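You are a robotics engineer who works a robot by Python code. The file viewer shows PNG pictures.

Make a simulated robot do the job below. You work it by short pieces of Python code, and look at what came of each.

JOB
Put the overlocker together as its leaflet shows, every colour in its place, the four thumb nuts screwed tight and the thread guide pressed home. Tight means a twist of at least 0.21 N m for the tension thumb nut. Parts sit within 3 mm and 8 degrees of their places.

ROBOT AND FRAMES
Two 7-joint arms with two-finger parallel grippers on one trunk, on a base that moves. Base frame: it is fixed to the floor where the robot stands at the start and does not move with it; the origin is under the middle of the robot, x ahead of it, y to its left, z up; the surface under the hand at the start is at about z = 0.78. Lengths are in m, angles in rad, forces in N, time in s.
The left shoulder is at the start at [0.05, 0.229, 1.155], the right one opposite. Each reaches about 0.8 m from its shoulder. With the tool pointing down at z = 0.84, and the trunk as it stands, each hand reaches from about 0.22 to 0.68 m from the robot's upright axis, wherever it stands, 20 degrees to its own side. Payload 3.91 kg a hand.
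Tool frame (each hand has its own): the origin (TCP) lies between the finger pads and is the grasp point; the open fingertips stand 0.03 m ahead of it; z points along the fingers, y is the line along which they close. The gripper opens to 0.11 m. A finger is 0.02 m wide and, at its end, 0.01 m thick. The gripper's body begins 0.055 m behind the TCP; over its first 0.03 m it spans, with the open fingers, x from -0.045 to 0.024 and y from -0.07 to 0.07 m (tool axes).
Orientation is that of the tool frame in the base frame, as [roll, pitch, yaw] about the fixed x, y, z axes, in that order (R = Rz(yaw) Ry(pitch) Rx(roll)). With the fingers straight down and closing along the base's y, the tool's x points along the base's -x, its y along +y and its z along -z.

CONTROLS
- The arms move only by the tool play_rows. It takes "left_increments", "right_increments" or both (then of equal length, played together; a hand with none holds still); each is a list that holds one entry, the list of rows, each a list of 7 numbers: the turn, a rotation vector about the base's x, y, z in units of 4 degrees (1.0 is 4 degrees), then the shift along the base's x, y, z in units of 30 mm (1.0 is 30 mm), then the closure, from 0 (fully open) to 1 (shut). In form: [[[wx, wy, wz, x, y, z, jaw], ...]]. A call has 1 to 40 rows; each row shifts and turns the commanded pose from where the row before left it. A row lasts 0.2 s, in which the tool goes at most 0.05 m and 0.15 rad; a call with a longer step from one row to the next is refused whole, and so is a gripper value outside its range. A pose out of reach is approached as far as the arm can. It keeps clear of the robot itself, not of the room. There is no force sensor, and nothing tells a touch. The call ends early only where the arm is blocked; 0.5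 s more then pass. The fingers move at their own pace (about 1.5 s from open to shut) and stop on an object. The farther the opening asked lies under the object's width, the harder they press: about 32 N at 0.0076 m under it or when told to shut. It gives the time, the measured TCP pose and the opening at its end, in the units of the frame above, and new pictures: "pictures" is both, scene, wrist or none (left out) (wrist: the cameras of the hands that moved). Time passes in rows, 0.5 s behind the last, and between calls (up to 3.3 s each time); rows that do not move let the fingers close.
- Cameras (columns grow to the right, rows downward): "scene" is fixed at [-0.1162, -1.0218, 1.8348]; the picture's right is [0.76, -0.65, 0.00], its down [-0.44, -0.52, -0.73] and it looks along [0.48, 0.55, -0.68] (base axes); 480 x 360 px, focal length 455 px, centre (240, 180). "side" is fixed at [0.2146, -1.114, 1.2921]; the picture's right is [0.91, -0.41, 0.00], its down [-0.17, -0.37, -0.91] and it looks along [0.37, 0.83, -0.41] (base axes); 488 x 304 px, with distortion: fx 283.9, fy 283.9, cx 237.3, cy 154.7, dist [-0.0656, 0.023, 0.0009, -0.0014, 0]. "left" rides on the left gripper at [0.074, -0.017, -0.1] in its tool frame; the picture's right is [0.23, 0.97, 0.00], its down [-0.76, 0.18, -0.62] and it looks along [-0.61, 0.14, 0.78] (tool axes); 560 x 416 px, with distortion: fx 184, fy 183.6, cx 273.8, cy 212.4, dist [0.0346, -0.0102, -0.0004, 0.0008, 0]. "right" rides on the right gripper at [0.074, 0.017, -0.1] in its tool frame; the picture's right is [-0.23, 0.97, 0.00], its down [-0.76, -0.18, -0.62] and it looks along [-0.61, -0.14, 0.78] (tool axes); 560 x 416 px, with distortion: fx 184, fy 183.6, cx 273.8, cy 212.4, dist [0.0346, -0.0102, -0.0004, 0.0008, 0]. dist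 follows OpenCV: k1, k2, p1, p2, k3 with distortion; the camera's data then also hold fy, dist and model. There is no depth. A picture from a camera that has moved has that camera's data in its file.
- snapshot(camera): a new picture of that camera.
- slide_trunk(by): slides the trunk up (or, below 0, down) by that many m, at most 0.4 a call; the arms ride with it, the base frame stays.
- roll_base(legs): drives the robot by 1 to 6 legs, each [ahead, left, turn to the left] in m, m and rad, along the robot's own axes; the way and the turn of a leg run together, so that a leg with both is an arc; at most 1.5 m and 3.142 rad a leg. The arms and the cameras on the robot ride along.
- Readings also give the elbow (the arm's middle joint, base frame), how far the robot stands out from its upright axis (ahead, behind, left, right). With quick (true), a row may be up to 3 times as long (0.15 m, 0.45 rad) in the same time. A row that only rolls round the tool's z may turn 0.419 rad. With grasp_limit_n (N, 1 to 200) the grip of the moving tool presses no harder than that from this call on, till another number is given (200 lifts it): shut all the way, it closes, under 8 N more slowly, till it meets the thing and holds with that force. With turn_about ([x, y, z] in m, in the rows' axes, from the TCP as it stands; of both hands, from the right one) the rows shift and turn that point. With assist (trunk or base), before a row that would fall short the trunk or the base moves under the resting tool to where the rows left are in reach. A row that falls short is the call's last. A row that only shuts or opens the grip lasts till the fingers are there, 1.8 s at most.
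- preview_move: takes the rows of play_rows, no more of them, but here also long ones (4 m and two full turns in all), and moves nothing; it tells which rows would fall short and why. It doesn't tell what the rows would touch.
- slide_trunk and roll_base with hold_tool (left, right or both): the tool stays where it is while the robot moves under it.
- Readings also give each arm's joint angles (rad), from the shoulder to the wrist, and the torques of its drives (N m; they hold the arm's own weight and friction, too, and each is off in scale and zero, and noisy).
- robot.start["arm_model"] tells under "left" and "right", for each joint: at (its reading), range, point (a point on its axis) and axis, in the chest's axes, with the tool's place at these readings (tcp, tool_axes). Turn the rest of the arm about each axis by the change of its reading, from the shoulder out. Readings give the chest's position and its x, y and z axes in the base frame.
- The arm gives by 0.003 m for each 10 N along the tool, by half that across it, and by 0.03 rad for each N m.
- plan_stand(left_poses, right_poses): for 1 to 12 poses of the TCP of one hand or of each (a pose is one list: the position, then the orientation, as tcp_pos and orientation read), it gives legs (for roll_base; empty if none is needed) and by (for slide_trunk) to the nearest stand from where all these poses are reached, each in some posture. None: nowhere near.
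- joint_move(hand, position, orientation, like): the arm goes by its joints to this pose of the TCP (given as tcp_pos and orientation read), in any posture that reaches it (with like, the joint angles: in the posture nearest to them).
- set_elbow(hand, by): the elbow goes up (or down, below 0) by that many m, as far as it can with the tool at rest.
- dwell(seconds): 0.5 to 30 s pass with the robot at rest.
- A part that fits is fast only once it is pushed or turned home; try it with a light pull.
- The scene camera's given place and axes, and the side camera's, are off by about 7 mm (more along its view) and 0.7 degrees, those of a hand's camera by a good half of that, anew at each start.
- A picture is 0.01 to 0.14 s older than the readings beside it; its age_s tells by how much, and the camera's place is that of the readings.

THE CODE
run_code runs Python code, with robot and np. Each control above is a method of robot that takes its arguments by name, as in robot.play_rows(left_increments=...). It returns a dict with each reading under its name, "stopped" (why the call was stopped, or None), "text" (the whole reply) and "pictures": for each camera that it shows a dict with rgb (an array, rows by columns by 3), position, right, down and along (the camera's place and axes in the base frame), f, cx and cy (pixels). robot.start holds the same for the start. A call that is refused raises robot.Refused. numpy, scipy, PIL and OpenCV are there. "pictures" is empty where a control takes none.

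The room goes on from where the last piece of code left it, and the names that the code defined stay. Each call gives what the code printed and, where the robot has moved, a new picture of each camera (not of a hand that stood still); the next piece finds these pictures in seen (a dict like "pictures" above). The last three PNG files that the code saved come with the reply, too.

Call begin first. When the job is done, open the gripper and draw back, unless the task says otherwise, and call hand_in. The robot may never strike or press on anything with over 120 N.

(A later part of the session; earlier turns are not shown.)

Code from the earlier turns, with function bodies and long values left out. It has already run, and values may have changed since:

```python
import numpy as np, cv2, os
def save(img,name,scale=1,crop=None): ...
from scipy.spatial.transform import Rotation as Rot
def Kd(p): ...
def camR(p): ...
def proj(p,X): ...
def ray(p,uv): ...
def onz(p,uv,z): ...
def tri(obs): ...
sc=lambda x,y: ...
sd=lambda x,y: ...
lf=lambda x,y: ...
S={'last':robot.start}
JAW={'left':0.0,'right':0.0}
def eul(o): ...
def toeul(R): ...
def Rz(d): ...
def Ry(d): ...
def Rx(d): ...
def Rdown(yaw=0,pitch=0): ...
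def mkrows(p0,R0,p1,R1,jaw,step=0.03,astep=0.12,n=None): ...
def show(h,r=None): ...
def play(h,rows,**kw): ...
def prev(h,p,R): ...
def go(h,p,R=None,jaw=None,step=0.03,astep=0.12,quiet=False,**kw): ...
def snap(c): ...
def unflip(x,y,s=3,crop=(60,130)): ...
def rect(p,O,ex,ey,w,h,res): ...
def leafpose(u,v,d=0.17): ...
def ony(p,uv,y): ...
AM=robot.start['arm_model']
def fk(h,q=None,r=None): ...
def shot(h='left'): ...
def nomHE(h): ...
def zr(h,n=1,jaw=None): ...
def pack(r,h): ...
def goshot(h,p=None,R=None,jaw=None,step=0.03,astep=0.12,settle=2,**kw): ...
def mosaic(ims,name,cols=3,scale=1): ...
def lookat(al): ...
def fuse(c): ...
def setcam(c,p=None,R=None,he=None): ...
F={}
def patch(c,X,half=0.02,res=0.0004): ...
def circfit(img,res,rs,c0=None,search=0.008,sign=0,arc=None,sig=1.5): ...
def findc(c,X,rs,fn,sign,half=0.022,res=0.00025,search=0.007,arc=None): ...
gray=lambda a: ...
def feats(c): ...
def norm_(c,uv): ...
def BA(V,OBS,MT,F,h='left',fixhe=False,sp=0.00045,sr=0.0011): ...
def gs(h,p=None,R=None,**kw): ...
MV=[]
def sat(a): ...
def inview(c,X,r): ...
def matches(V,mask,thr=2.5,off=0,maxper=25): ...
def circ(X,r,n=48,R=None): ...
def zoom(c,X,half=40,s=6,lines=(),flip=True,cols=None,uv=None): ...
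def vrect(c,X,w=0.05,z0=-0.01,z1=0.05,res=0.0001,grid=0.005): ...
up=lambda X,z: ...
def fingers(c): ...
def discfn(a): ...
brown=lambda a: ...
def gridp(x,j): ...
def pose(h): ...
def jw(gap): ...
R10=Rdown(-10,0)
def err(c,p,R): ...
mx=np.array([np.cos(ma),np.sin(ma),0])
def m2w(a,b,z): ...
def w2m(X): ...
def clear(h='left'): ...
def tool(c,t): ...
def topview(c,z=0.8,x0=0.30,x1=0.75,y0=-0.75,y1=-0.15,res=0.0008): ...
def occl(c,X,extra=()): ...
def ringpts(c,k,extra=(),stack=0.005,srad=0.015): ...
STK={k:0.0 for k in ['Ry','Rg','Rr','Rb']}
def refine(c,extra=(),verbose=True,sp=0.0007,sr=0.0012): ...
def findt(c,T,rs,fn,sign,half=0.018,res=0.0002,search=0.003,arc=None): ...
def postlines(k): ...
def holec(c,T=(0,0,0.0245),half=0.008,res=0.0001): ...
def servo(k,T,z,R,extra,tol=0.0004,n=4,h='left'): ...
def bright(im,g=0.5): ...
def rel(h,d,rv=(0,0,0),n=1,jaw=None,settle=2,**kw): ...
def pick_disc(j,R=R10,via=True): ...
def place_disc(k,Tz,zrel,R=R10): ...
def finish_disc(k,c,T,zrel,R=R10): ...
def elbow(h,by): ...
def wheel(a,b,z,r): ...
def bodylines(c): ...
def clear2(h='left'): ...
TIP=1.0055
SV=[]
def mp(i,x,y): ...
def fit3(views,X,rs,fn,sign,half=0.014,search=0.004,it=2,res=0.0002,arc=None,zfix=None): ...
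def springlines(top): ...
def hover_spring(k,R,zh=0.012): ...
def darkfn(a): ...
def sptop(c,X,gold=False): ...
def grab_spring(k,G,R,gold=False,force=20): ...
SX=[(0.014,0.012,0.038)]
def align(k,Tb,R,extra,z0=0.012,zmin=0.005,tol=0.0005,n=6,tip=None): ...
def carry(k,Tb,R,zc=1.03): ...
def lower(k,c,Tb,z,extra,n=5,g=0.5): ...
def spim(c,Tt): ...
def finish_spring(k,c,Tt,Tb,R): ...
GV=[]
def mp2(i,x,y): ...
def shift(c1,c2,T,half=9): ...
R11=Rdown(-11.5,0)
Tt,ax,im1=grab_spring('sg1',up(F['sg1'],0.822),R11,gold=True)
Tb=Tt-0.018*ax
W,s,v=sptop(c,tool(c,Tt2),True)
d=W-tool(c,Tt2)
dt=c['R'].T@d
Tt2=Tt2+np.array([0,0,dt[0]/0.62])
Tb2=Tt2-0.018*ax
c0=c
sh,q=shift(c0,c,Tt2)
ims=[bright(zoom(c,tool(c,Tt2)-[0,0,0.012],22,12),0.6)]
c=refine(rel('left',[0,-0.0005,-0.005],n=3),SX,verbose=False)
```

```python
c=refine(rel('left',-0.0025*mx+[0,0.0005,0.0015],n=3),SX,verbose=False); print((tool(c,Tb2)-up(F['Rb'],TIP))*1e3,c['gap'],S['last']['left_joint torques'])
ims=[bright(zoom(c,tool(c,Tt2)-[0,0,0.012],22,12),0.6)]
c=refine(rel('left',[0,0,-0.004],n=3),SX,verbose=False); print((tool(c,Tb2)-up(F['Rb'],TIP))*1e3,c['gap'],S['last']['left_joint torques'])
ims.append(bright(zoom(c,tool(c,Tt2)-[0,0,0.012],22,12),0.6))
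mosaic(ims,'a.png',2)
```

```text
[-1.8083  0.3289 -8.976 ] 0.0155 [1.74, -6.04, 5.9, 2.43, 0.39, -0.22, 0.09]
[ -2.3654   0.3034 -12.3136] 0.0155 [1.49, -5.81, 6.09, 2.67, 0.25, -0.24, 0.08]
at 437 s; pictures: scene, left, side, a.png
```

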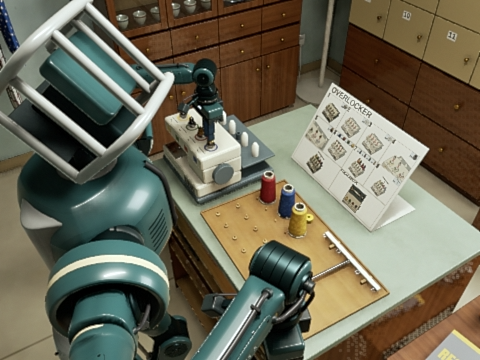

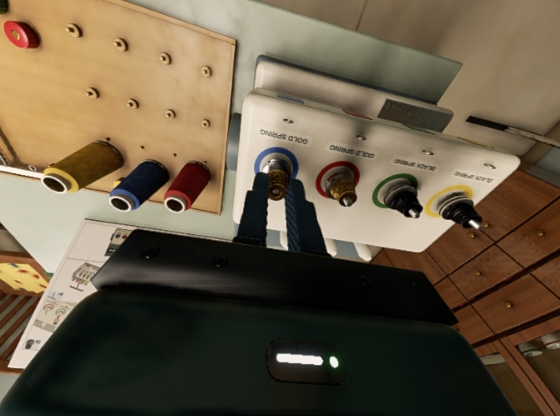

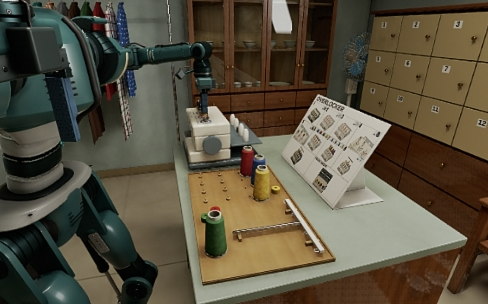

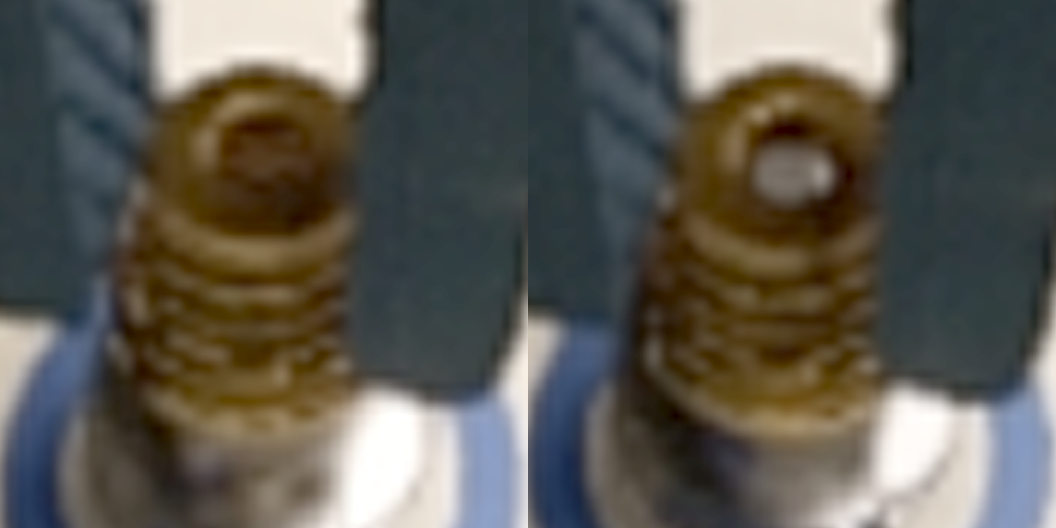

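```python
c=rel('left',0.0005*mx+[0,0,-0.003],n=2)
c=rel('left',[0,0,0],jaw=jw(0.04),settle=3); STK['Rb']=0.034
p0,_=pose('left'); go('left',up(p0,1.06),R10,step=0.02,quiet=True)
def lowview(b=0.0,z=1.05,a=-0.04,pitch=50):
    p0,_=pose('left')
    go('left',m2w(a,b,1.08),Rdown(-10,20),jaw=0,quiet=True)
    t=prev('left',m2w(a,b,z),Rdown(-10,pitch))
    if 'every' not in t: print(t); return None
    return refine(gs('left',m2w(a,b,z),Rdown(-10,pitch)))
r=robot.roll_base(legs=[[-0.06,-0.018,0.0]]); S['last']=r; print(r['robot x, y, heading'],r['stopped'])
cl=lowview(0,1.045,pitch=55); show('left')
mosaic([bright(vrect(cl,up(F[k],0.965),0.04,-0.005,0.045,res=0.000125),0.7) for k in STK],'a.png',4)
```

```text
[-0.0211, -0.3649, -0.498] None
refine {'Rb': 24, 'Rg': 39, 'Rr': 39, 'Ry': 39} dp [ 0.02  0.44 -0.22] dr [ 1.  -0.4 -0.5] res 0.11
left t 445.1 pos [0.5033, -0.0098, 1.0447] ori [-3.14, 0.964, 2.97] gap 0.1099 q [2.213, 2.52, -2.042, 2.208, 1.03, -0.862, 0.106] stopped None
at 445 s; pictures: scene, right, left, side, a.png
```

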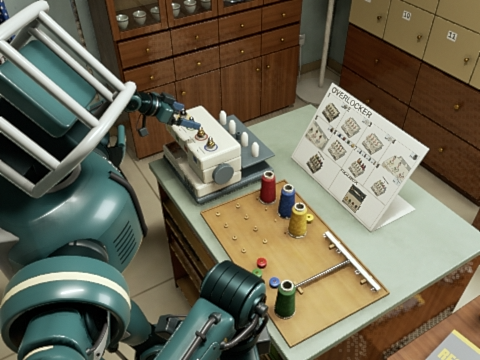

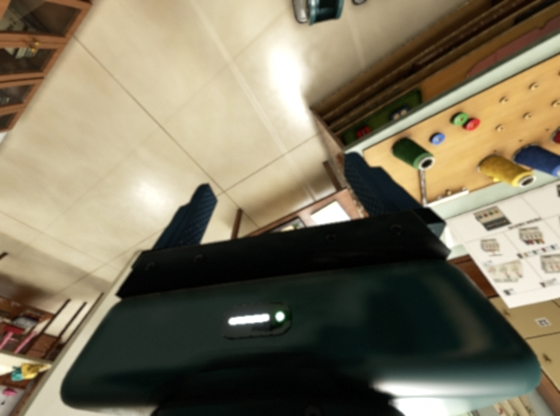

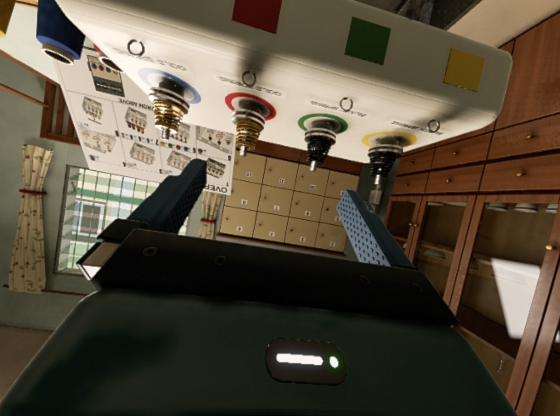

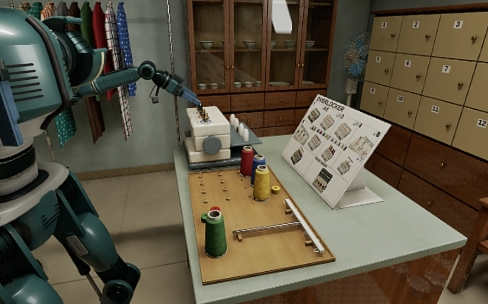

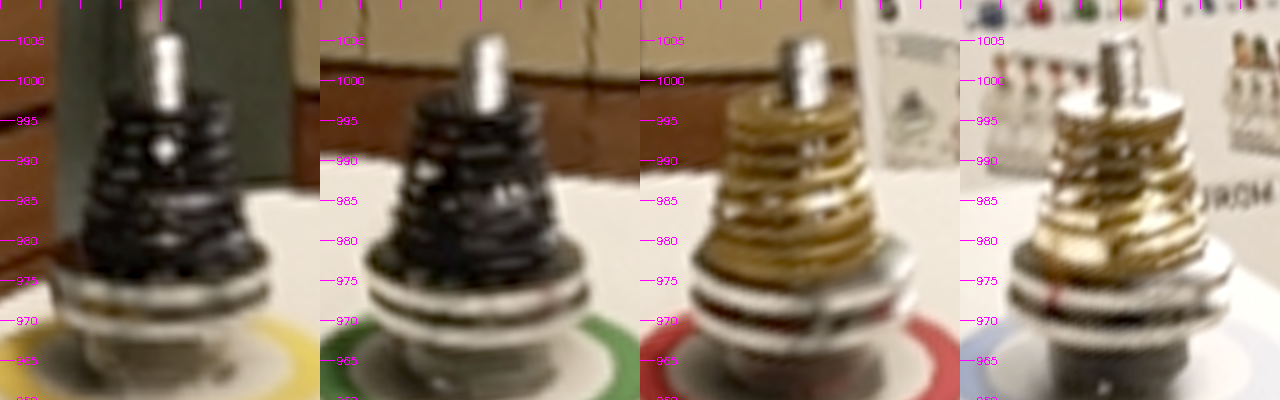

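```python
F['nb']=np.array([0.4175,-0.5253,0.804]); F['ng']=np.array([0.4002,-0.4734,0.804]); F['nr']=np.array([0.4357,-0.4535,0.804])
print('rod end',tri([(GV[0],mp2(0,320,232)),(GV[2],mp2(2,473,487))]))
print('rest ends',onz(GV[0],mp2(0,301,244),0.795),onz(GV[0],mp2(0,340,241),0.795))
go('left',m2w(-0.04,0,1.08),Rdown(-10,20),quiet=True)
go('left',[0.48,-0.30,1.07],R10,step=0.04,jaw=jw(0.042),quiet=True)
R30=Rdown(30,0)
go('left',up(F['nb'],0.96),R30,step=0.04,astep=0.14)
def nutlines(top): return [circ(top,0.0045),circ(top-[0,0,0.0012],0.0143),circ(top-[0,0,0.0172],0.0143)]
def nuttop(c,X,k):
    fn={'nr':lambda a:a[...,1]-0.5*a[...,0],'ng':lambda a:a[...,0]-a[...,1],'nb':lambda a:a[...,0]-a[...,2],'ny':gray}[k]
    return findc(c,X,[0.0047],fn,0 if k=='ny' else -1,half=0.018,search=0.002,res=0.0002)
NV=[gs('left',up(F['nb'],0.90),R30),gs('left',up(F['nb'],0.85),R30,step=0.02)]
for c in NV: W,r,s,v=nuttop(c,F['nb'],'nb'); print((W-F['nb'])*1e3,s)
mosaic([bright(zoom(c,F['nb'],60,5,nutlines(F['nb'])),0.7) for c in NV],'a.png',2)
```

```text
rod end (array([ 0.4442, -0.5714,  0.8007]), [[0.1, 0.7], [-0.8, -0.5]])
rest ends [ 0.4515 -0.5943  0.795 ] [ 0.4601 -0.5553  0.795 ]
left t 451.8 pos [0.4158, -0.525, 0.9596] ori [-3.138, 0.005, -2.62] gap 0.0413 q [1.595, 0.396, -1.897, 1.623, 1.571, -1.255, 2.248] stopped None
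[0.6501 0.4684 0.    ] 3.0933811832612097
[-0.3395  0.4508  0.    ] 2.673137145196757
at 454 s; pictures: scene, left, side, a.png
```

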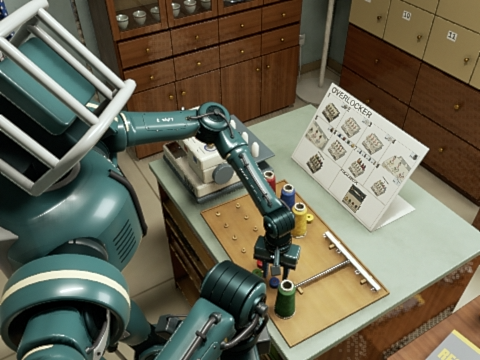

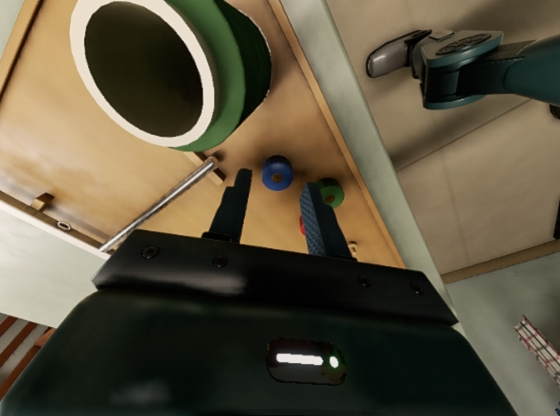

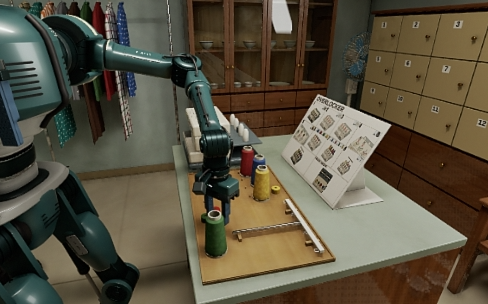

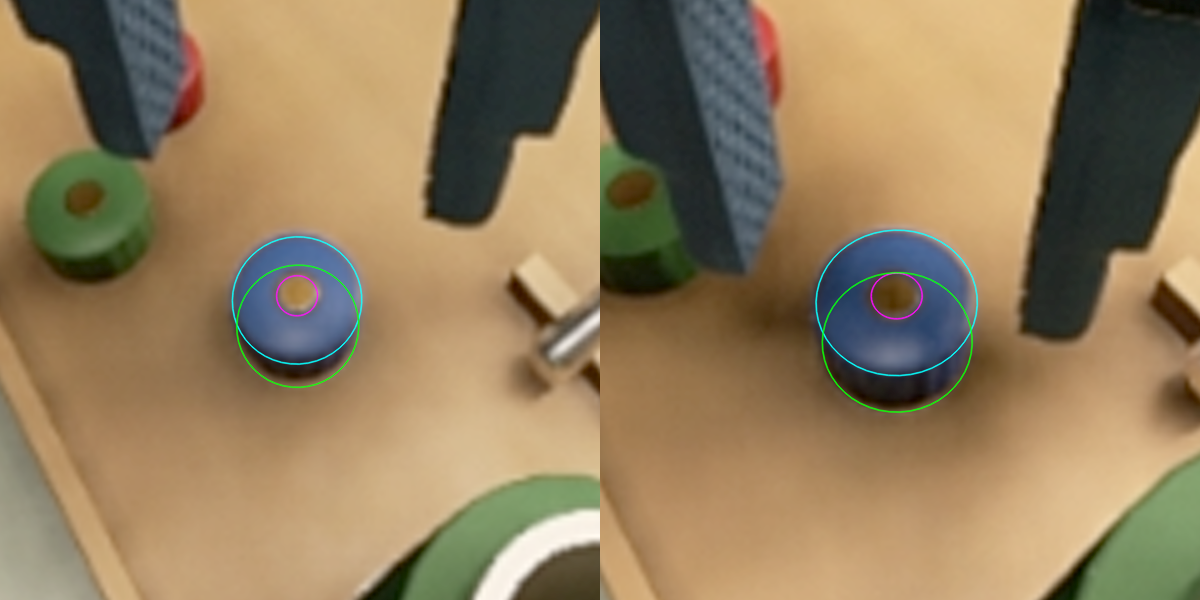

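```python
def grab_nut(k,R,z=0.822):
    X=F[k]; c0=gs('left',up(X,z),R,step=0.008); W,r,s,v=nuttop(c0,X,k); print('nut off',((W-X)*1e3).round(1),round(s,1),'hand',err(c0,up(X,z),R))
    tx=(c0['R'].T@(W-c0['p']))[0]
    if abs(tx)>0.0006 and s>1.2:
        c0=rel('left',c0['R']@[tx*0.8,0,0]); W,r,s,v=nuttop(c0,X,k); print('  tx',tx,'->',(c0['R'].T@(W-c0['p']))[0])
    r=play('left',zr('left',4,1.0),grasp_limit_n=30,pictures='wrist'); cg=fuse(pack(r,'left'))
    p=(c0['p']+cg['p'])/2; Tt=np.array([0,0,p[2]-X[2]])
    rel('left',[0,0,0.02],n=3,settle=0); ch=rel('left',[0,0,0.09],n=3,settle=1)
    W,r,s,v=nuttop(ch,tool(ch,Tt),k); Tt=ch['R'].T@(W-ch['p']); print('gap',ch['gap'],'Tt',(Tt*1e3).round(2),round(s,1))
    return Tt,[bright(zoom(x,t,25,7,nutlines(t)),0.6) for x,t in ((c0,X),(cg,X),(ch,tool(ch,Tt)))]
Tt,im1=grab_nut('nb',R30)
NX=[(0.017,0.008,0.036)]
Tb=Tt+np.array([0,0,0.0165])
carry('Rb',Tb,R30,1.035)
show('left'); print(S['last']['text'].split('\n')[13])
c=refine(gs('left'),NX); W,r,s,v=nuttop(c,tool(c,Tt),'nb'); print(c['R'].T@(W-c['p'])*1e3,s)
mosaic(im1+[bright(zoom(c,tool(c,Tt),25,7,nutlines(tool(c,Tt))),0.6)],'a.png',4)
```

```text
nut off [0.7 1.2 0. ] 2.3 hand (array([ 0.9,  0.1, -0.2]), array([-1.6, -0.1, -1.8]))
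gap 0.0265 Tt [-0.69  0.37 17.79] 1.8
left t 462.6 pos [0.5266, -0.1107, 1.0678] ori [-3.14, -0.002, -2.617] gap 0.0265 q [1.644, 1.592, -1.58, 1.833, 1.588, -1.632, 1.269] stopped None
left joints allow a turn about the tool's z of: [4.189, -1.745]
refine {'Rb': 37, 'Rr': 10} dp [0.13 0.11 0.19] dr [ 0.  -0.   0.1] res 0.11
[-0.2638 -0.0062 17.7909] 2.357265535297489
at 463 s; pictures: scene, left, side, a.png
```

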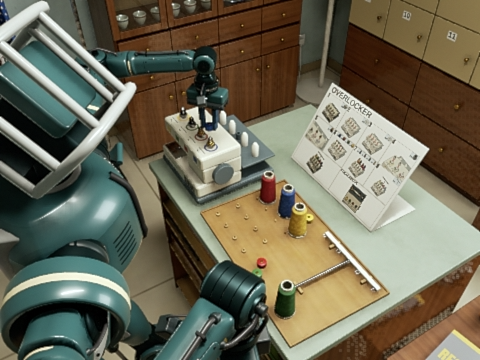

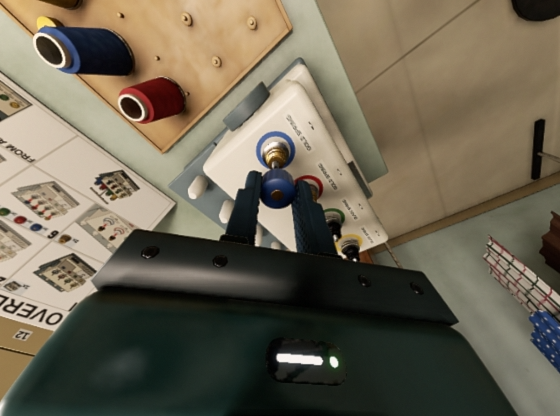

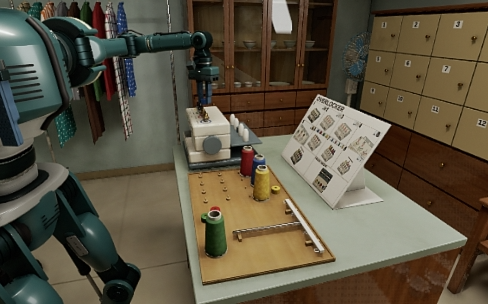

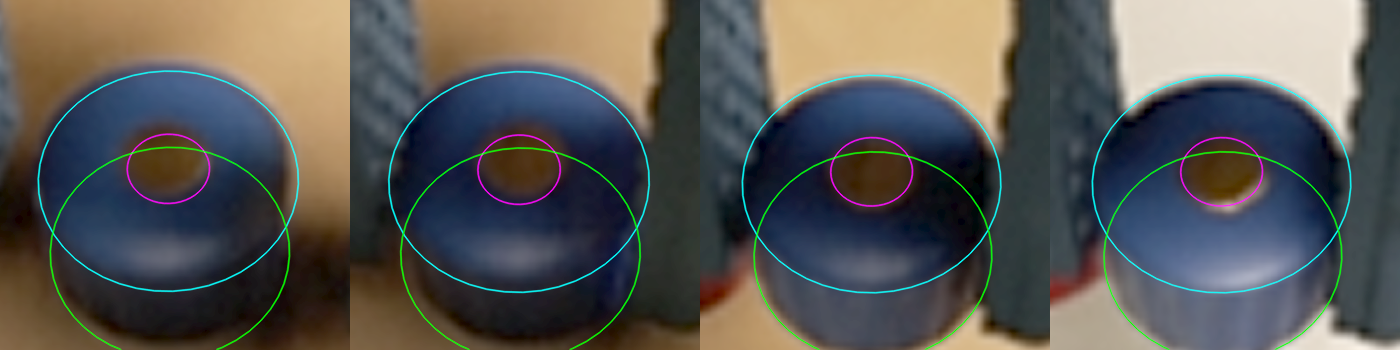

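```python
def axes_(h,r=None):
    r=r or S['last']; m=AM[h]; q=r[h+'_joint angles']; T=np.eye(4); A=[]
    for i in range(7):
        a=np.array(m['axis'][i]); a=a/np.linalg.norm(a); A.append(T[:3,:3]@a)
        Ti=np.eye(4); Ti[:3,:3]=Rot.from_rotvec(a*(q[i]-m['at'][i])).as_matrix(); T=T@Ti
    return np.array(A)@np.array(r['chest axes'])
def force(t0,h='left',T=(0,0,0.03)):
    """force that the hand puts on the world, from torque change"""
    r=S['last']; P_,Rf=fk(h); A=axes_(h); X=P_[-1]+Rf@np.array(T); J=np.cross(A,X-P_[:7]); d=np.array(r[h+'_joint torques'])-t0
    w=np.array([0.8,0.15,4,2,10,10,0])
    return np.linalg.lstsq(J*w[:,None],d*w,rcond=None)[0].round(1), round(d[6],2)
tq=lambda h='left':np.array(S['last'][h+'_joint torques'])
def spin(deg,dz=0,h='left',per=8.0,settle=2,jaw=None,about=None,**kw):
    n=int(np.ceil(abs(deg)/per)); j=JAW[h] if jaw is None else jaw
    rows=[[0,0,deg/n/4,0,0,dz/n/0.03,j] for _ in range(n)]+zr(h,settle,j)
    if about is not None and len(rows)<=40: kw['turn_about']=[float(x) for x in about]
    r=play(h,rows,pictures='wrist',**kw); return fuse(pack(r,h))
Tt=np.array([-0.0005,0.0001,0.0178]); Tb=Tt+[0,0,0.0165]
R115=Rdown(115,0)
go('left',up(F['Rb'],1.03)-R115@Tb,R115,astep=0.14)
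c=align('Rb',Tb,R115,NX,z0=0.009,zmin=0.004,tol=0.0004)
t0=tq(); print(t0); zc=tool(c,Tb)[2]
for i in range(6):
    c=refine(rel('left',[0,0,-0.0015]),NX,verbose=False); zc-=0.0015; f,tw=force(t0)
    print('cmd',round((zc-TIP)*1e3,1),'meas',((tool(c,Tb)-up(F['Rb'],TIP))*1e3).round(1),'F',f,tq())
    if f[2]<-4: break
save(bright(zoom(c,tool(c,Tt),35,7,nutlines(tool(c,Tt))),0.6),'a.png')
```

```text
left t 465.9 pos [0.5272, -0.1151, 1.0644] ori [3.141, -0.001, -1.139] gap 0.0265 q [1.559, 1.583, -1.501, 1.836, 1.588, -1.625, 2.756] stopped None
  e [ 0.18  0.36 -0.71] [-1.6  2.   3.2]
  e [0.31 0.3  0.15] [-1.5  1.7  3. ]
  e [-0.85  0.49 -0.37] [-1.4  1.8  3. ]
  e [-0.92  0.7   0.17] [-1.9  2.   3.2]
  e [ 0.07 -0.26  0.95] [-2.1  1.5  2.3]
[4.62 0.37 6.75 1.64 0.05 0.26 0.1 ]
cmd 3.4 meas [ 0.5 -0.5  2.6] F [ 0.2 -0.2 -0.1] [4.53 0.85 6.8  2.   0.03 0.32 0.09]
cmd 1.9 meas [ 1.  -1.   1.3] F [-0.1 -0.2  1.2] [4.7  1.01 7.13 1.83 0.09 0.27 0.07]
cmd 0.4 meas [ 0.5 -0.6  0.1] F [-0.1  0.1  0.6] [4.9  0.68 6.92 1.51 0.06 0.24 0.12]
cmd -1.1 meas [ 0.6 -0.7 -0. ] F [-0.4 -0.  -2.1] [4.03 0.3  5.99 1.67 0.12 0.19 0.09]
cmd -2.6 meas [ 0.6 -0.8 -0.2] F [-0.2 -0.6 -5.8] [ 2.89 -0.28  4.94  1.67  0.19  0.33  0.14]
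at 475 s; pictures: scene, left, side, a.png
```

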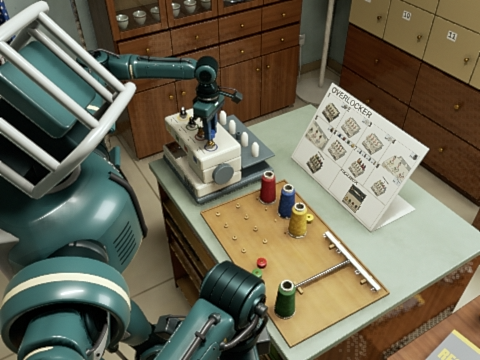

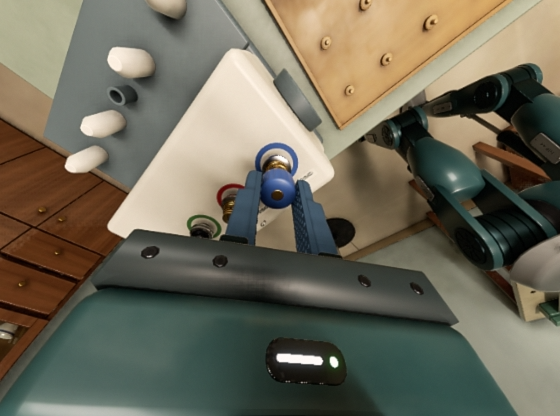

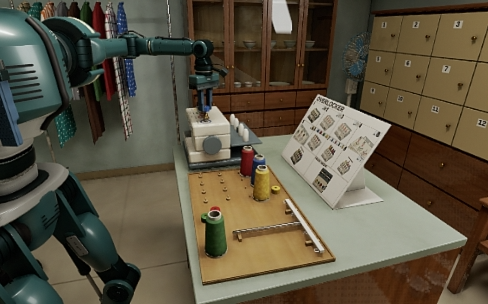

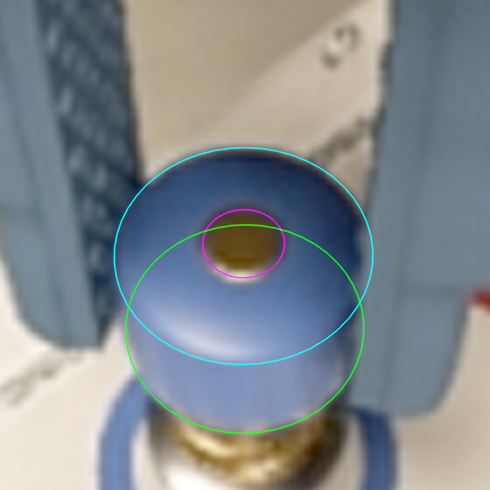

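```python
def rep(c,k,tag=''):
    f,tw=force(t0); e=(tool(c,Tb)-up(F[k],TIP))*1e3
    print(tag,'q7',c['q'][6],'pos',e.round(1),'F',f,'tw',tw,'gap',c['gap'],'tilt',np.round(c['R'][:2,2]*1e3,0),S['last']['stopped'] or '')
    return e,f,tw
c=refine(rel('left',[-0.0005,0.0007,0.0005]),NX,verbose=False); rep(c,'Rb')
for i in range(4):
    c=refine(spin(-40,about=c['R']@Tb),NX,verbose=False); e,f,tw=rep(c,'Rb',i)
    if abs(tw)>0.15: break
save(bright(zoom(c,tool(c,Tt),35,7,nutlines(tool(c,Tt))),0.6),'a.png')
```

```text
q7 2.765 pos [ 0.5 -0.7  0. ] F [-1.5  0.  -6.4] tw 0.0 gap 0.0265 tilt [0. 3.] 
0 q7 2.065 pos [ 0.3  0.1 -1.7] F [-0.2  0.1  0.7] tw 0.04 gap 0.0264 tilt [2. 4.] 
1 q7 1.368 pos [ 0.2  0.6 -3. ] F [-0.2  0.1  0.9] tw 0.07 gap 0.0264 tilt [ 5. -1.] 
2 q7 0.665 pos [ 0.9  0.3 -4. ] F [-0.3  0.   0.6] tw 0.06 gap 0.0264 tilt [ 5. -3.] 
3 q7 -0.04 pos [ 0.5 -0.3 -3.9] F [-0.2  0.1  0.6] tw 0.05 gap 0.0264 tilt [ 3. -7.]
at 482 s; pictures: scene, left, side, a.png
```

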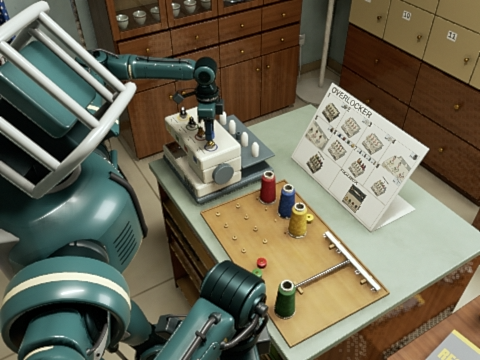

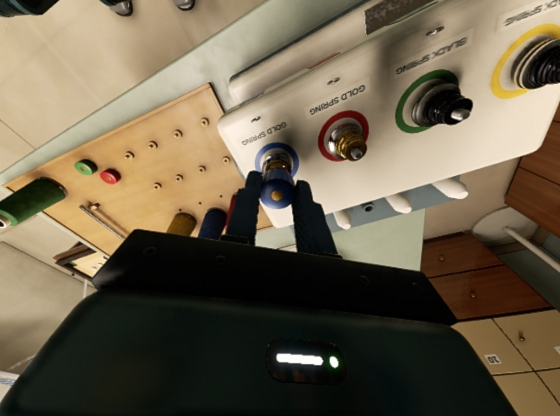

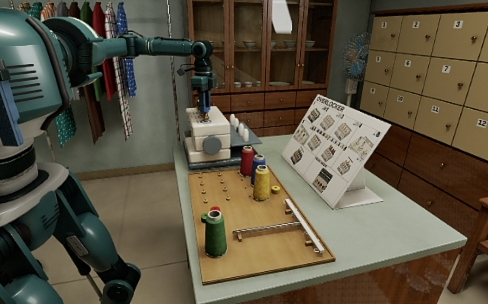

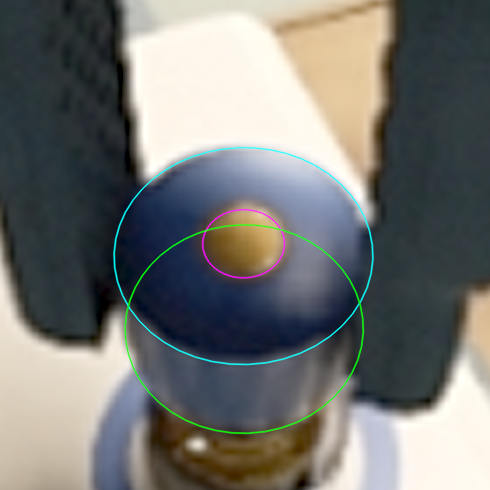

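```python
t0=tq()
for i in range(4):
    c=refine(rel('left',[0,0,-0.001]),NX,verbose=False); e,f,tw=rep(c,'Rb','dn')
    if f[2]<-3.5: break
for i in range(4):
    c=refine(spin(-38,about=c['R']@Tb),NX,verbose=False); e,f,tw=rep(c,'Rb',i)
    if abs(tw)>0.15: break
save(bright(zoom(c,tool(c,Tt),35,7,nutlines(tool(c,Tt))),0.6),'a.png')
```

```text
dn q7 -0.037 pos [ 0.6 -0.6 -4.9] F [-0.6  0.7  0.2] tw -0.02 gap 0.0264 tilt [ 2. -6.] 
dn q7 -0.037 pos [ 0.7 -0.6 -4.9] F [ 0.   0.  -2.5] tw 0.02 gap 0.0264 tilt [ 2. -6.] 
dn q7 -0.035 pos [ 0.7 -0.6 -5. ] F [-1.8 -2.  -4. ] tw -0.08 gap 0.0264 tilt [ 3. -5.] 
0 q7 -0.705 pos [ 0.1 -0.9 -4.9] F [ 0.1 -0.3 -4.6] tw -0.11 gap 0.0264 tilt [-1. -5.] 
1 q7 -1.363 pos [-0.5 -0.9 -5.1] F [ 0.3 -0.  -4.6] tw -0.07 gap 0.0264 tilt [-4. -3.] 
2 q7 -2.03 pos [-0.7 -0.4 -5.1] F [ 1.7  1.9 -1.9] tw -0.08 gap 0.0264 tilt [-8. -0.] 
3 q7 -2.688 pos [-0.9  0.2 -5.4] F [ 3.5  0.8 -2.7] tw -0.05 gap 0.0264 tilt [-7.  4.]
at 490 s; pictures: scene, left, side, a.png
```

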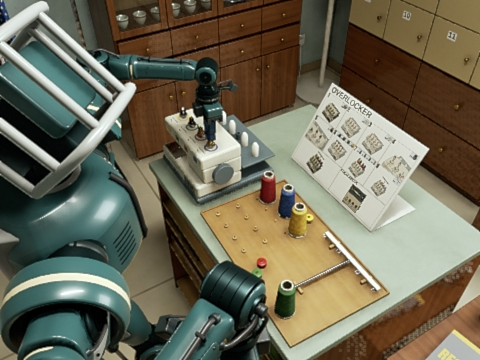

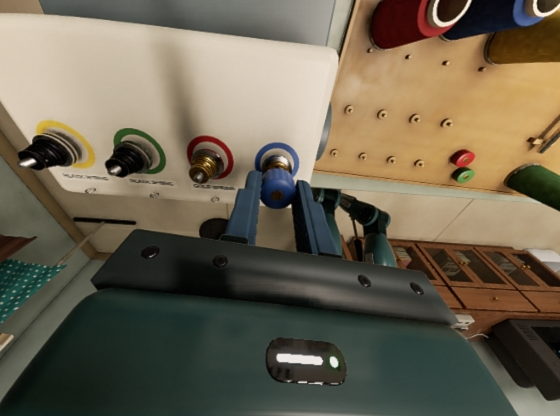

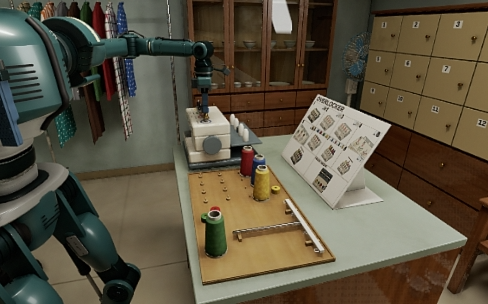

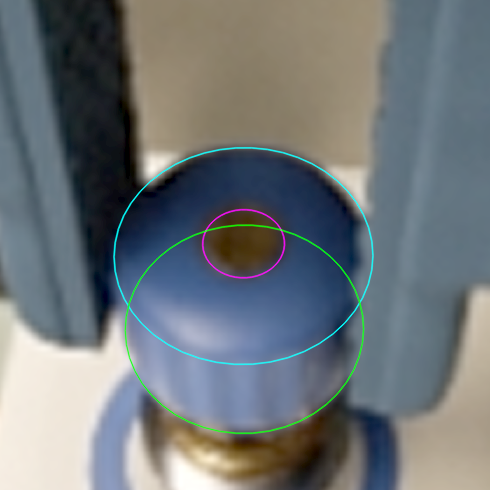

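```python
show('left'); print(tq(),JAW)
def yawof(R): return np.degrees(np.arctan2(-R[1,0],-R[0,0]))
def regrip(k,ztop,q7=2.7,force_n=16,nk=None):
    """open, wind back to q7, centre on the post, close. ztop: the nut's top"""
    global t0,Tt,Tb
    c=refine(rel('left',[0,0,0],jaw=jw(0.039),settle=2),NX,verbose=False)
    zt=ztop+0.0178
    c=refine(gs('left',up(F[k],zt),Rdown(yawof(c['R']),0),settle=0),NX,verbose=False)
    c=refine(spin(np.degrees(q7-c['q'][6]),per=8.4),NX,verbose=False)
    c=refine(gs('left',up(F[k],zt),Rdown(yawof(c['R']),0)),NX,verbose=False)
    for i in range(3):
        e=c['p']-up(F[k],zt)
        if np.hypot(*e[:2])<0.0006: break
        c=refine(rel('left',-0.7*e),NX,verbose=False)
    t0=tq(); copen=c
    r=play('left',zr('left',4,1.0),grasp_limit_n=force_n,pictures='wrist'); c=refine(pack(r,'left'),NX,verbose=False)
    Tt=c['R'].T@(up(F[k],ztop)-c['p']); Tb=Tt+[0,0,0.0165]
    print('regrip Tt',(Tt*1e3).round(1),'t0',t0); rep(c,k,'closed')
    return c,copen
ztop=tool(c,Tt)[2]; print('nut top',ztop)
c,co=regrip('Rb',ztop)
ims=[bright(zoom(co,up(F['Rb'],ztop),30,7,nutlines(up(F['Rb'],ztop))),0.6)]
for i in range(7):
    c=refine(spin(-44,dz=-0.00015,about=c['R']@Tb),NX,verbose=False); e,f,tw=rep(c,'Rb',i)
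    if abs(tw)>0.17: break
ims.append(bright(zoom(c,tool(c,Tt),30,7,nutlines(tool(c,Tt))),0.6)); mosaic(ims,'a.png',2)
```

```text
left t 489.8 pos [0.5274, -0.113, 1.0339] ori [-3.14, 0.008, -0.296] gap 0.0264 q [1.239, 1.583, -1.285, 1.827, 1.566, -1.534, -2.688] stopped None
[ 4.27  3.4   6.66  0.84 -0.59  0.65  0.1 ] {'left': 1.0, 'right': 0.0}
nut top 1.0166472154719295
regrip Tt [ 0.3  0.1 17.9] t0 [4.97 5.23 6.81 1.6  0.06 0.24 0.11]
closed q7 2.7 pos [ 0.1  0.  -5.4] F [-0.1 -0.1  0.3] tw -0.02 gap 0.0265 tilt [3. 1.] 
0 q7 1.932 pos [-0.  -0.1 -5.2] F [-0.3 -0.2 -2. ] tw 0.0 gap 0.0265 tilt [ 2. -1.] 
1 q7 1.157 pos [-0.2  0.1 -5.2] F [ 2.1 -1.1  1. ] tw -0.02 gap 0.0265 tilt [-1. -3.] 
2 q7 0.389 pos [-0.2  0.1 -6.1] F [ 1.6 -1.3  0.9] tw -0.08 gap 0.0265 tilt [-2. -3.] 
3 q7 -0.377 pos [ 0.  -0.  -5.6] F [-0.   0.   0.5] tw 0.03 gap 0.0265 tilt [-6. -2.] 
4 q7 -1.14 pos [ 0.  -0.1 -5.9] F [ 1.1 -1.3 -0.9] tw 0.0 gap 0.0265 tilt [-4.  2.] 
5 q7 -1.906 pos [ 0.  -0.  -5.7] F [-1.9 -1.   0. ] tw -0.02 gap 0.0264 tilt [0. 2.] 
6 q7 -2.67 pos [-0.1  0.  -6.2] F [-0.9  0.3  0.3] tw -0.06 gap 0.0264 tilt [-2.  4.]
at 515 s; pictures: scene, side, a.png
```

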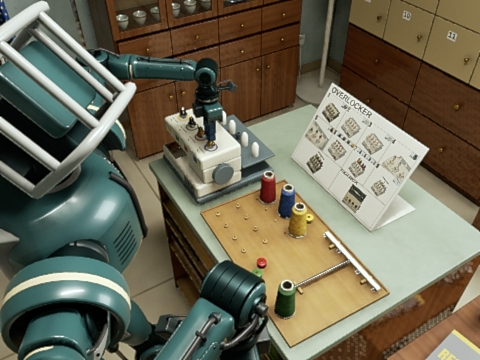

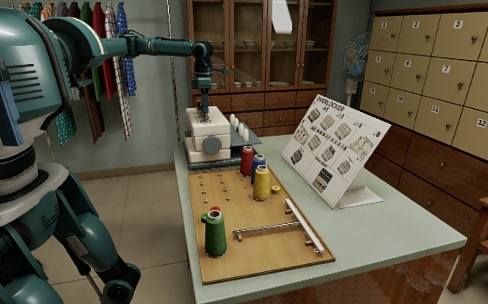

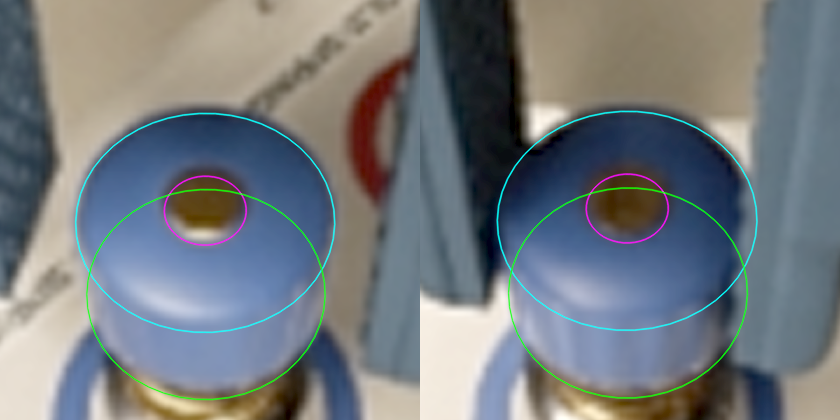

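```python
def stroke(k,c,step=44,n=7,quiet=True,thr=0.15):
    L=[]
    for i in range(n):
        if c['q'][6]-np.radians(step)<-2.9: break
        c=refine(spin(-step,dz=-0.0009*step/360,about=c['R']@Tb,settle=1),NX,verbose=False)
        f,tw=force(t0); e=(tool(c,Tb)-up(F[k],TIP))*1e3; L.append('%.1f/%.2f/%.0f'%(e[2],tw,f[2]))
        if abs(tw)>thr or S['last']['stopped']: print(' z/twist/Fz',L,S['last']['stopped']); rep(c,k,'stiff'); return c,True
    print(' z/twist/Fz',L); return c,False
for s in range(4):
    ztop=tool(c,Tt)[2]
    c,co=regrip('Rb',ztop)
    c,done=stroke('Rb',c)
    if done: break
save(bright(zoom(c,tool(c,Tt),30,7,nutlines(tool(c,Tt))),0.6),'a.png')
```

```text
regrip Tt [-0.3  0.  17. ] t0 [4.59 7.91 6.91 1.48 0.08 0.28 0.07]
closed q7 2.704 pos [ 0.   0.  -6.2] F [-0.1  0.   0. ] tw 0.02 gap 0.0272 tilt [1. 1.] 
 z/twist/Fz ['-6.1/0.12/6', '-5.7/-0.02/5', '-6.7/0.01/6', '-6.9/-0.02/9', '-7.2/-0.04/10', '-6.5/-0.01/5', '-7.1/-0.01/6']
regrip Tt [-0.1 -0.1 17.2] t0 [4.62 9.78 6.68 1.36 0.07 0.25 0.1 ]
closed q7 2.698 pos [ 0.1  0.1 -7.1] F [-3.3 -0.   0.6] tw 0.04 gap 0.0259 tilt [8. 4.] 
 z/twist/Fz ['-7.3/-0.04/1', '-8.0/-0.05/1', '-7.6/-0.09/1', '-8.1/-0.03/2', '-7.8/-0.03/1', '-7.1/-0.04/1', '-8.1/-0.04/3']
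regrip Tt [-0.5  0.2 18. ] t0 [5.16 9.49 6.99 1.36 0.11 0.15 0.05]
closed q7 2.697 pos [-0.1 -0.1 -8.1] F [ 0.6 -0.2 -0.8] tw 0.05 gap 0.0272 tilt [-5. -3.] 
 z/twist/Fz ['-9.1/0.00/-1', '-9.7/0.00/0', '-9.6/0.01/-2', '-9.5/0.11/1', '-9.5/-0.02/2', '-9.3/-0.04/4', '-10.0/-0.10/2']
regrip Tt [-0.5  0.1 17.6] t0 [4.58 9.88 7.   1.36 0.11 0.26 0.08]
closed q7 2.695 pos [  0.1   0.1 -10. ] F [ 1.1 -0.3 -1.5] tw 0.1 gap 0.026 tilt [7. 4.] 
 z/twist/Fz ['-10.7/-0.15/-2', '-10.4/-0.07/4', '-10.2/-0.15/2', '-9.3/-0.13/1', '-9.2/-0.03/1', '-8.6/-0.10/-1', '-8.9/-0.07/-2']
at 611 s; pictures: scene, side, a.png
```

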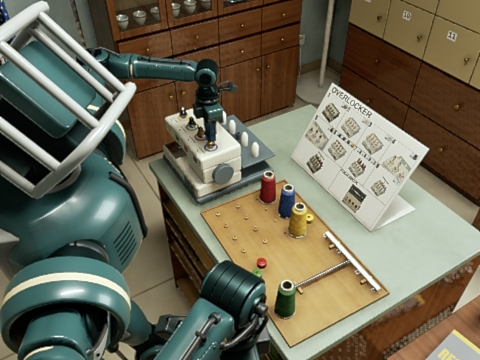

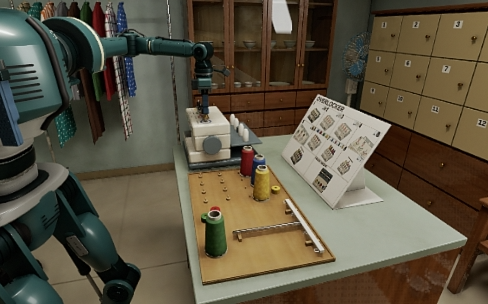

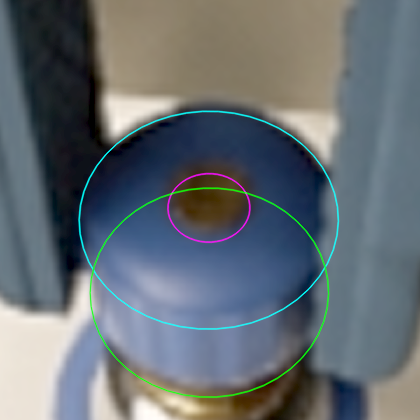

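```python
def release(k,q7=None):
    c=rel('left',[0,0,0],jaw=jw(0.039),settle=2)
    c=rel('left',[0,0,0.04],n=2,settle=0)
    y=yawof(c['R']); qt=c['q'][6]+np.radians((-10-y+180)%360-180)
    if qt<-1.5: qt+=2*np.pi
    if qt>2.5: qt-=2*np.pi
    c=spin(np.degrees(qt-c['q'][6]),per=8.4,settle=0)
    return c
STK['Rb']=0.052
c=release('Rb'); show('left')
def lowlook(b=0.0,z=1.055,a=-0.05,pitch=58):
    go('left',m2w(a,b,1.085),Rdown(-10,20),jaw=0,quiet=True)
    t=prev('left',m2w(a,b,z),Rdown(-10,pitch))
    if 'every' not in t: print(t); return None
    return refine(gs('left',m2w(a,b,z),Rdown(-10,pitch)))
cl=lowlook(b=-0.03,z=1.045,a=-0.06); show('left')
mosaic([bright(vrect(cl,up(F[k],0.965),0.04,0.0,0.06,res=0.0001),0.7) for k in ('Rr','Rb')],'a.png',4)
```

```text
left t 617.9 pos [0.5277, -0.1127, 1.0698] ori [-3.133, 0.0, 2.977] gap 0.0394 q [0.442, 1.613, -0.401, 1.829, 1.625, -1.597, 0.579] stopped None
refine {'Rb': 37, 'Rg': 40, 'Rr': 39, 'Ry': 40} dp [-0.29 -0.23 -0.73] dr [ 0.5  0.5 -0.8] res 0.21
left t 620.9 pos [0.478, -0.0377, 1.0468] ori [-3.139, 1.005, 2.967] gap 0.1097 q [1.468, 2.34, -1.913, 2.34, 0.428, -0.386, 1.056] stopped None
at 621 s; pictures: scene, left, side, a.png
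```

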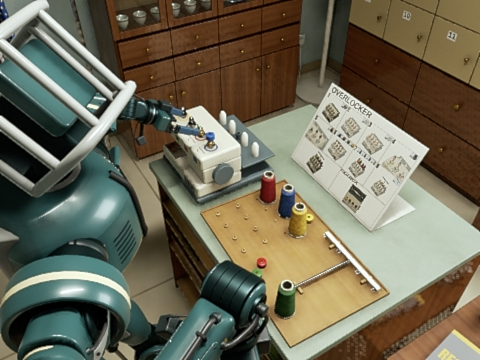

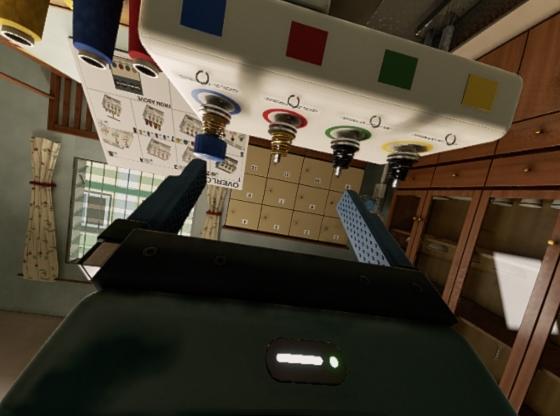

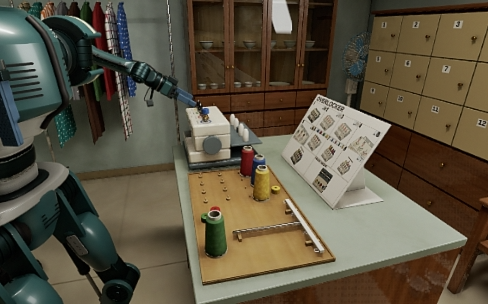

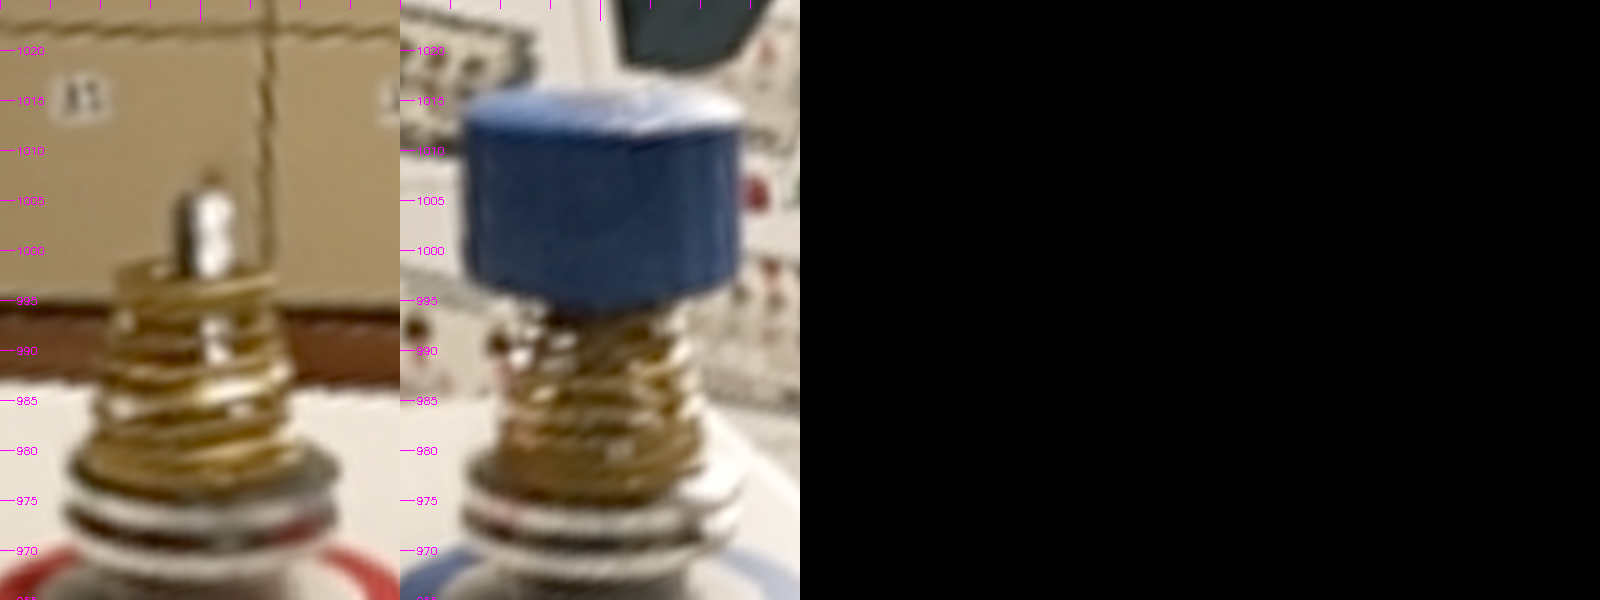

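```python
go('left',m2w(-0.06,-0.03,1.085),Rdown(-10,20),quiet=True)
go('left',up(F['Rb'],1.07),R10,jaw=jw(0.039),quiet=True); elbow('left',0.08)
go('left',up(F['Rb'],1.032),R10,step=0.01,quiet=True)
def tq7(n=5):
    v=[]
    for _ in range(n): v.append(play('left',zr('left',1))['left_joint torques'][6])
    return np.array(v)
print('free',tq7())
c,co=regrip('Rb',1.0125,q7=1.0,force_n=200)
print('closed',tq7())
L=[]
for i in range(14):
    r=play('left',[[0,0,-2/4,0,0,0,1.0]]); L.append((r['left_joint angles'][6],r['left_joint torques'][6],r['left_finger_gap']))
    if r['left_joint torques'][6]<0.1-0.4: break
print(L); print('hold',tq7(3))
```

```text
elbow [0.3007, -0.0004, 1.4193] [-0.197, 2.258, -0.321, 1.843, 2.208, -0.955, 0.353]
free [0.11 0.12 0.1  0.1  0.1 ]
regrip Tt [ 0.5 -0.  18.6] t0 [ 6.38  9.21  3.98 -1.55  0.07  0.2   0.08]
closed q7 0.939 pos [ 0.1  0.  -9.5] F [ 0.2 -0.9 -1.3] tw 0.05 gap 0.0257 tilt [5. 2.] 
closed [0.1  0.09 0.11 0.13 0.12]
[(0.925, -0.24, 0.0257), (0.897, -0.24, 0.0257), (0.866, -0.19, 0.0257), (0.84, -0.29, 0.0257), (0.812, -0.28, 0.0257), (0.782, -0.29, 0.0257), (0.754, -0.32, 0.0257)]
hold [-0.11 -0.07 -0.03]
at 638 s; pictures: scene, left, side
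```

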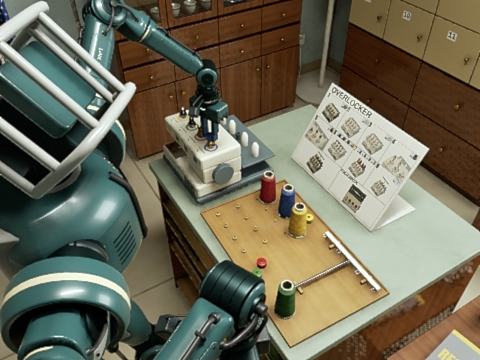

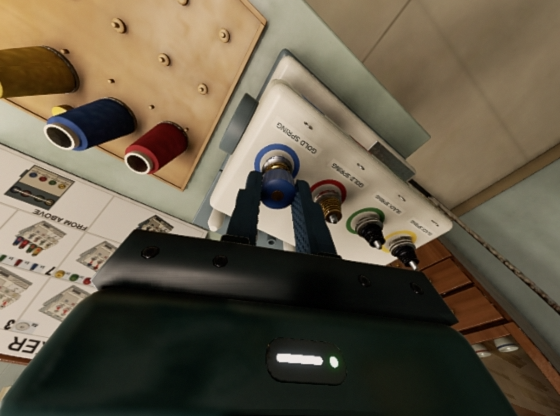

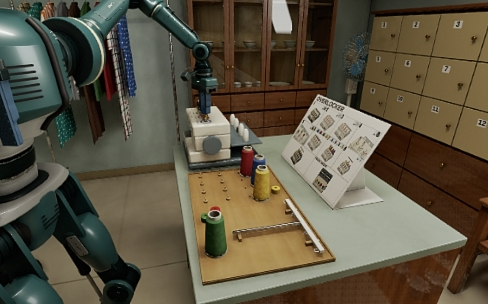

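```python
cb=rel('left',[0,0,0],jaw=jw(0.039),settle=3)
L=[]
for i in range(7):
    r=play('left',[[0,0,-2/4,0,0,0,JAW['left']]]); L.append((r['left_joint angles'][6],r['left_joint torques'][6]))
print(L)
c=release('Rb')
go('left',[0.48,-0.30,1.07],R10,step=0.04,jaw=jw(0.04))
for k in ('nr','ng'): print(k,F[k])
d=F['ng']-F['nr']; print(np.linalg.norm(d),np.degrees(np.arctan2(d[1],d[0])))
```

```text
[(0.714, 0.07), (0.684, 0.13), (0.656, 0.07), (0.628, 0.09), (0.597, 0.07), (0.565, 0.09), (0.543, 0.1)]
left t 646.0 pos [0.4791, -0.2996, 1.0702] ori [-3.141, -0.004, 2.966] gap 0.0401 q [-0.611, 2.344, 0.384, 1.984, 2.058, -1.03, 0.986] stopped None
nr [ 0.4357 -0.4535  0.804 ]
ng [ 0.4002 -0.4734  0.804 ]
0.04069717434908715 -150.72660639820916
at 646 s; pictures: scene, left, side
```

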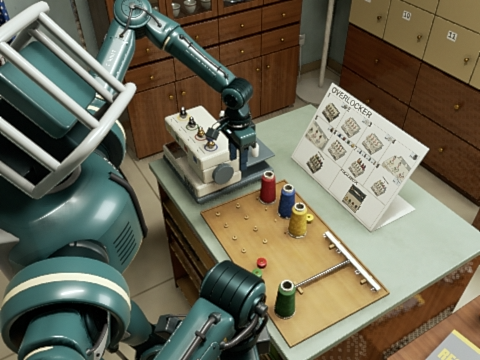

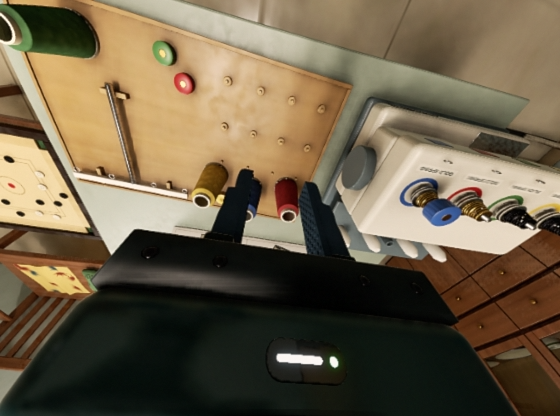

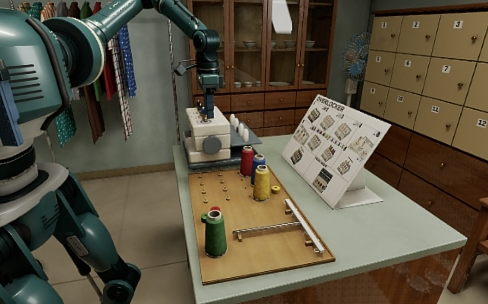

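```python
go('left',[0.42,-0.42,1.10],R10,step=0.04,quiet=True)
r=robot.joint_move(hand='left',position=[0.42,-0.42,1.10],orientation=toeul(R10),like=[1.8,0.8,-1.75,1.95,1.7,-1.55,1.4]); S['last']=r; show('left')
go('left',up(F['nr'],0.93),R30,step=0.04,astep=0.14,jaw=jw(0.042),quiet=True)
def hover_nut(k,R):
    ims=[];Ws=[]
    for z in (0.89,0.85):
        c=gs('left',up(F[k],z),R,step=0.02); W,r,s,v=nuttop(c,F[k],k); print(((W-F[k])*1e3).round(1),round(s,1),clear2()); Ws.append(W)
        ims.append(bright(zoom(c,F[k],50,4,nutlines(F[k])),0.7))
    return np.mean(Ws,0),ims
for k in ('nr','ng','ny'): F[k][2]=0.8045
W,ims=hover_nut('nr',R30)
mosaic(ims,'a.png',2)
```

```text
left t 652.8 pos [0.4193, -0.4201, 1.1001] ori [3.141, -0.001, 2.968] gap 0.0401 q [1.77, 0.782, -1.649, 1.96, 1.724, -1.576, 1.499] stopped None
[0.6 1.  0. ] 2.0 (np.float64(0.221), np.float64(0.21))
[0.4 0.9 0. ] 1.7 (np.float64(0.2), np.float64(0.196))
at 657 s; pictures: scene, left, side, a.png
```

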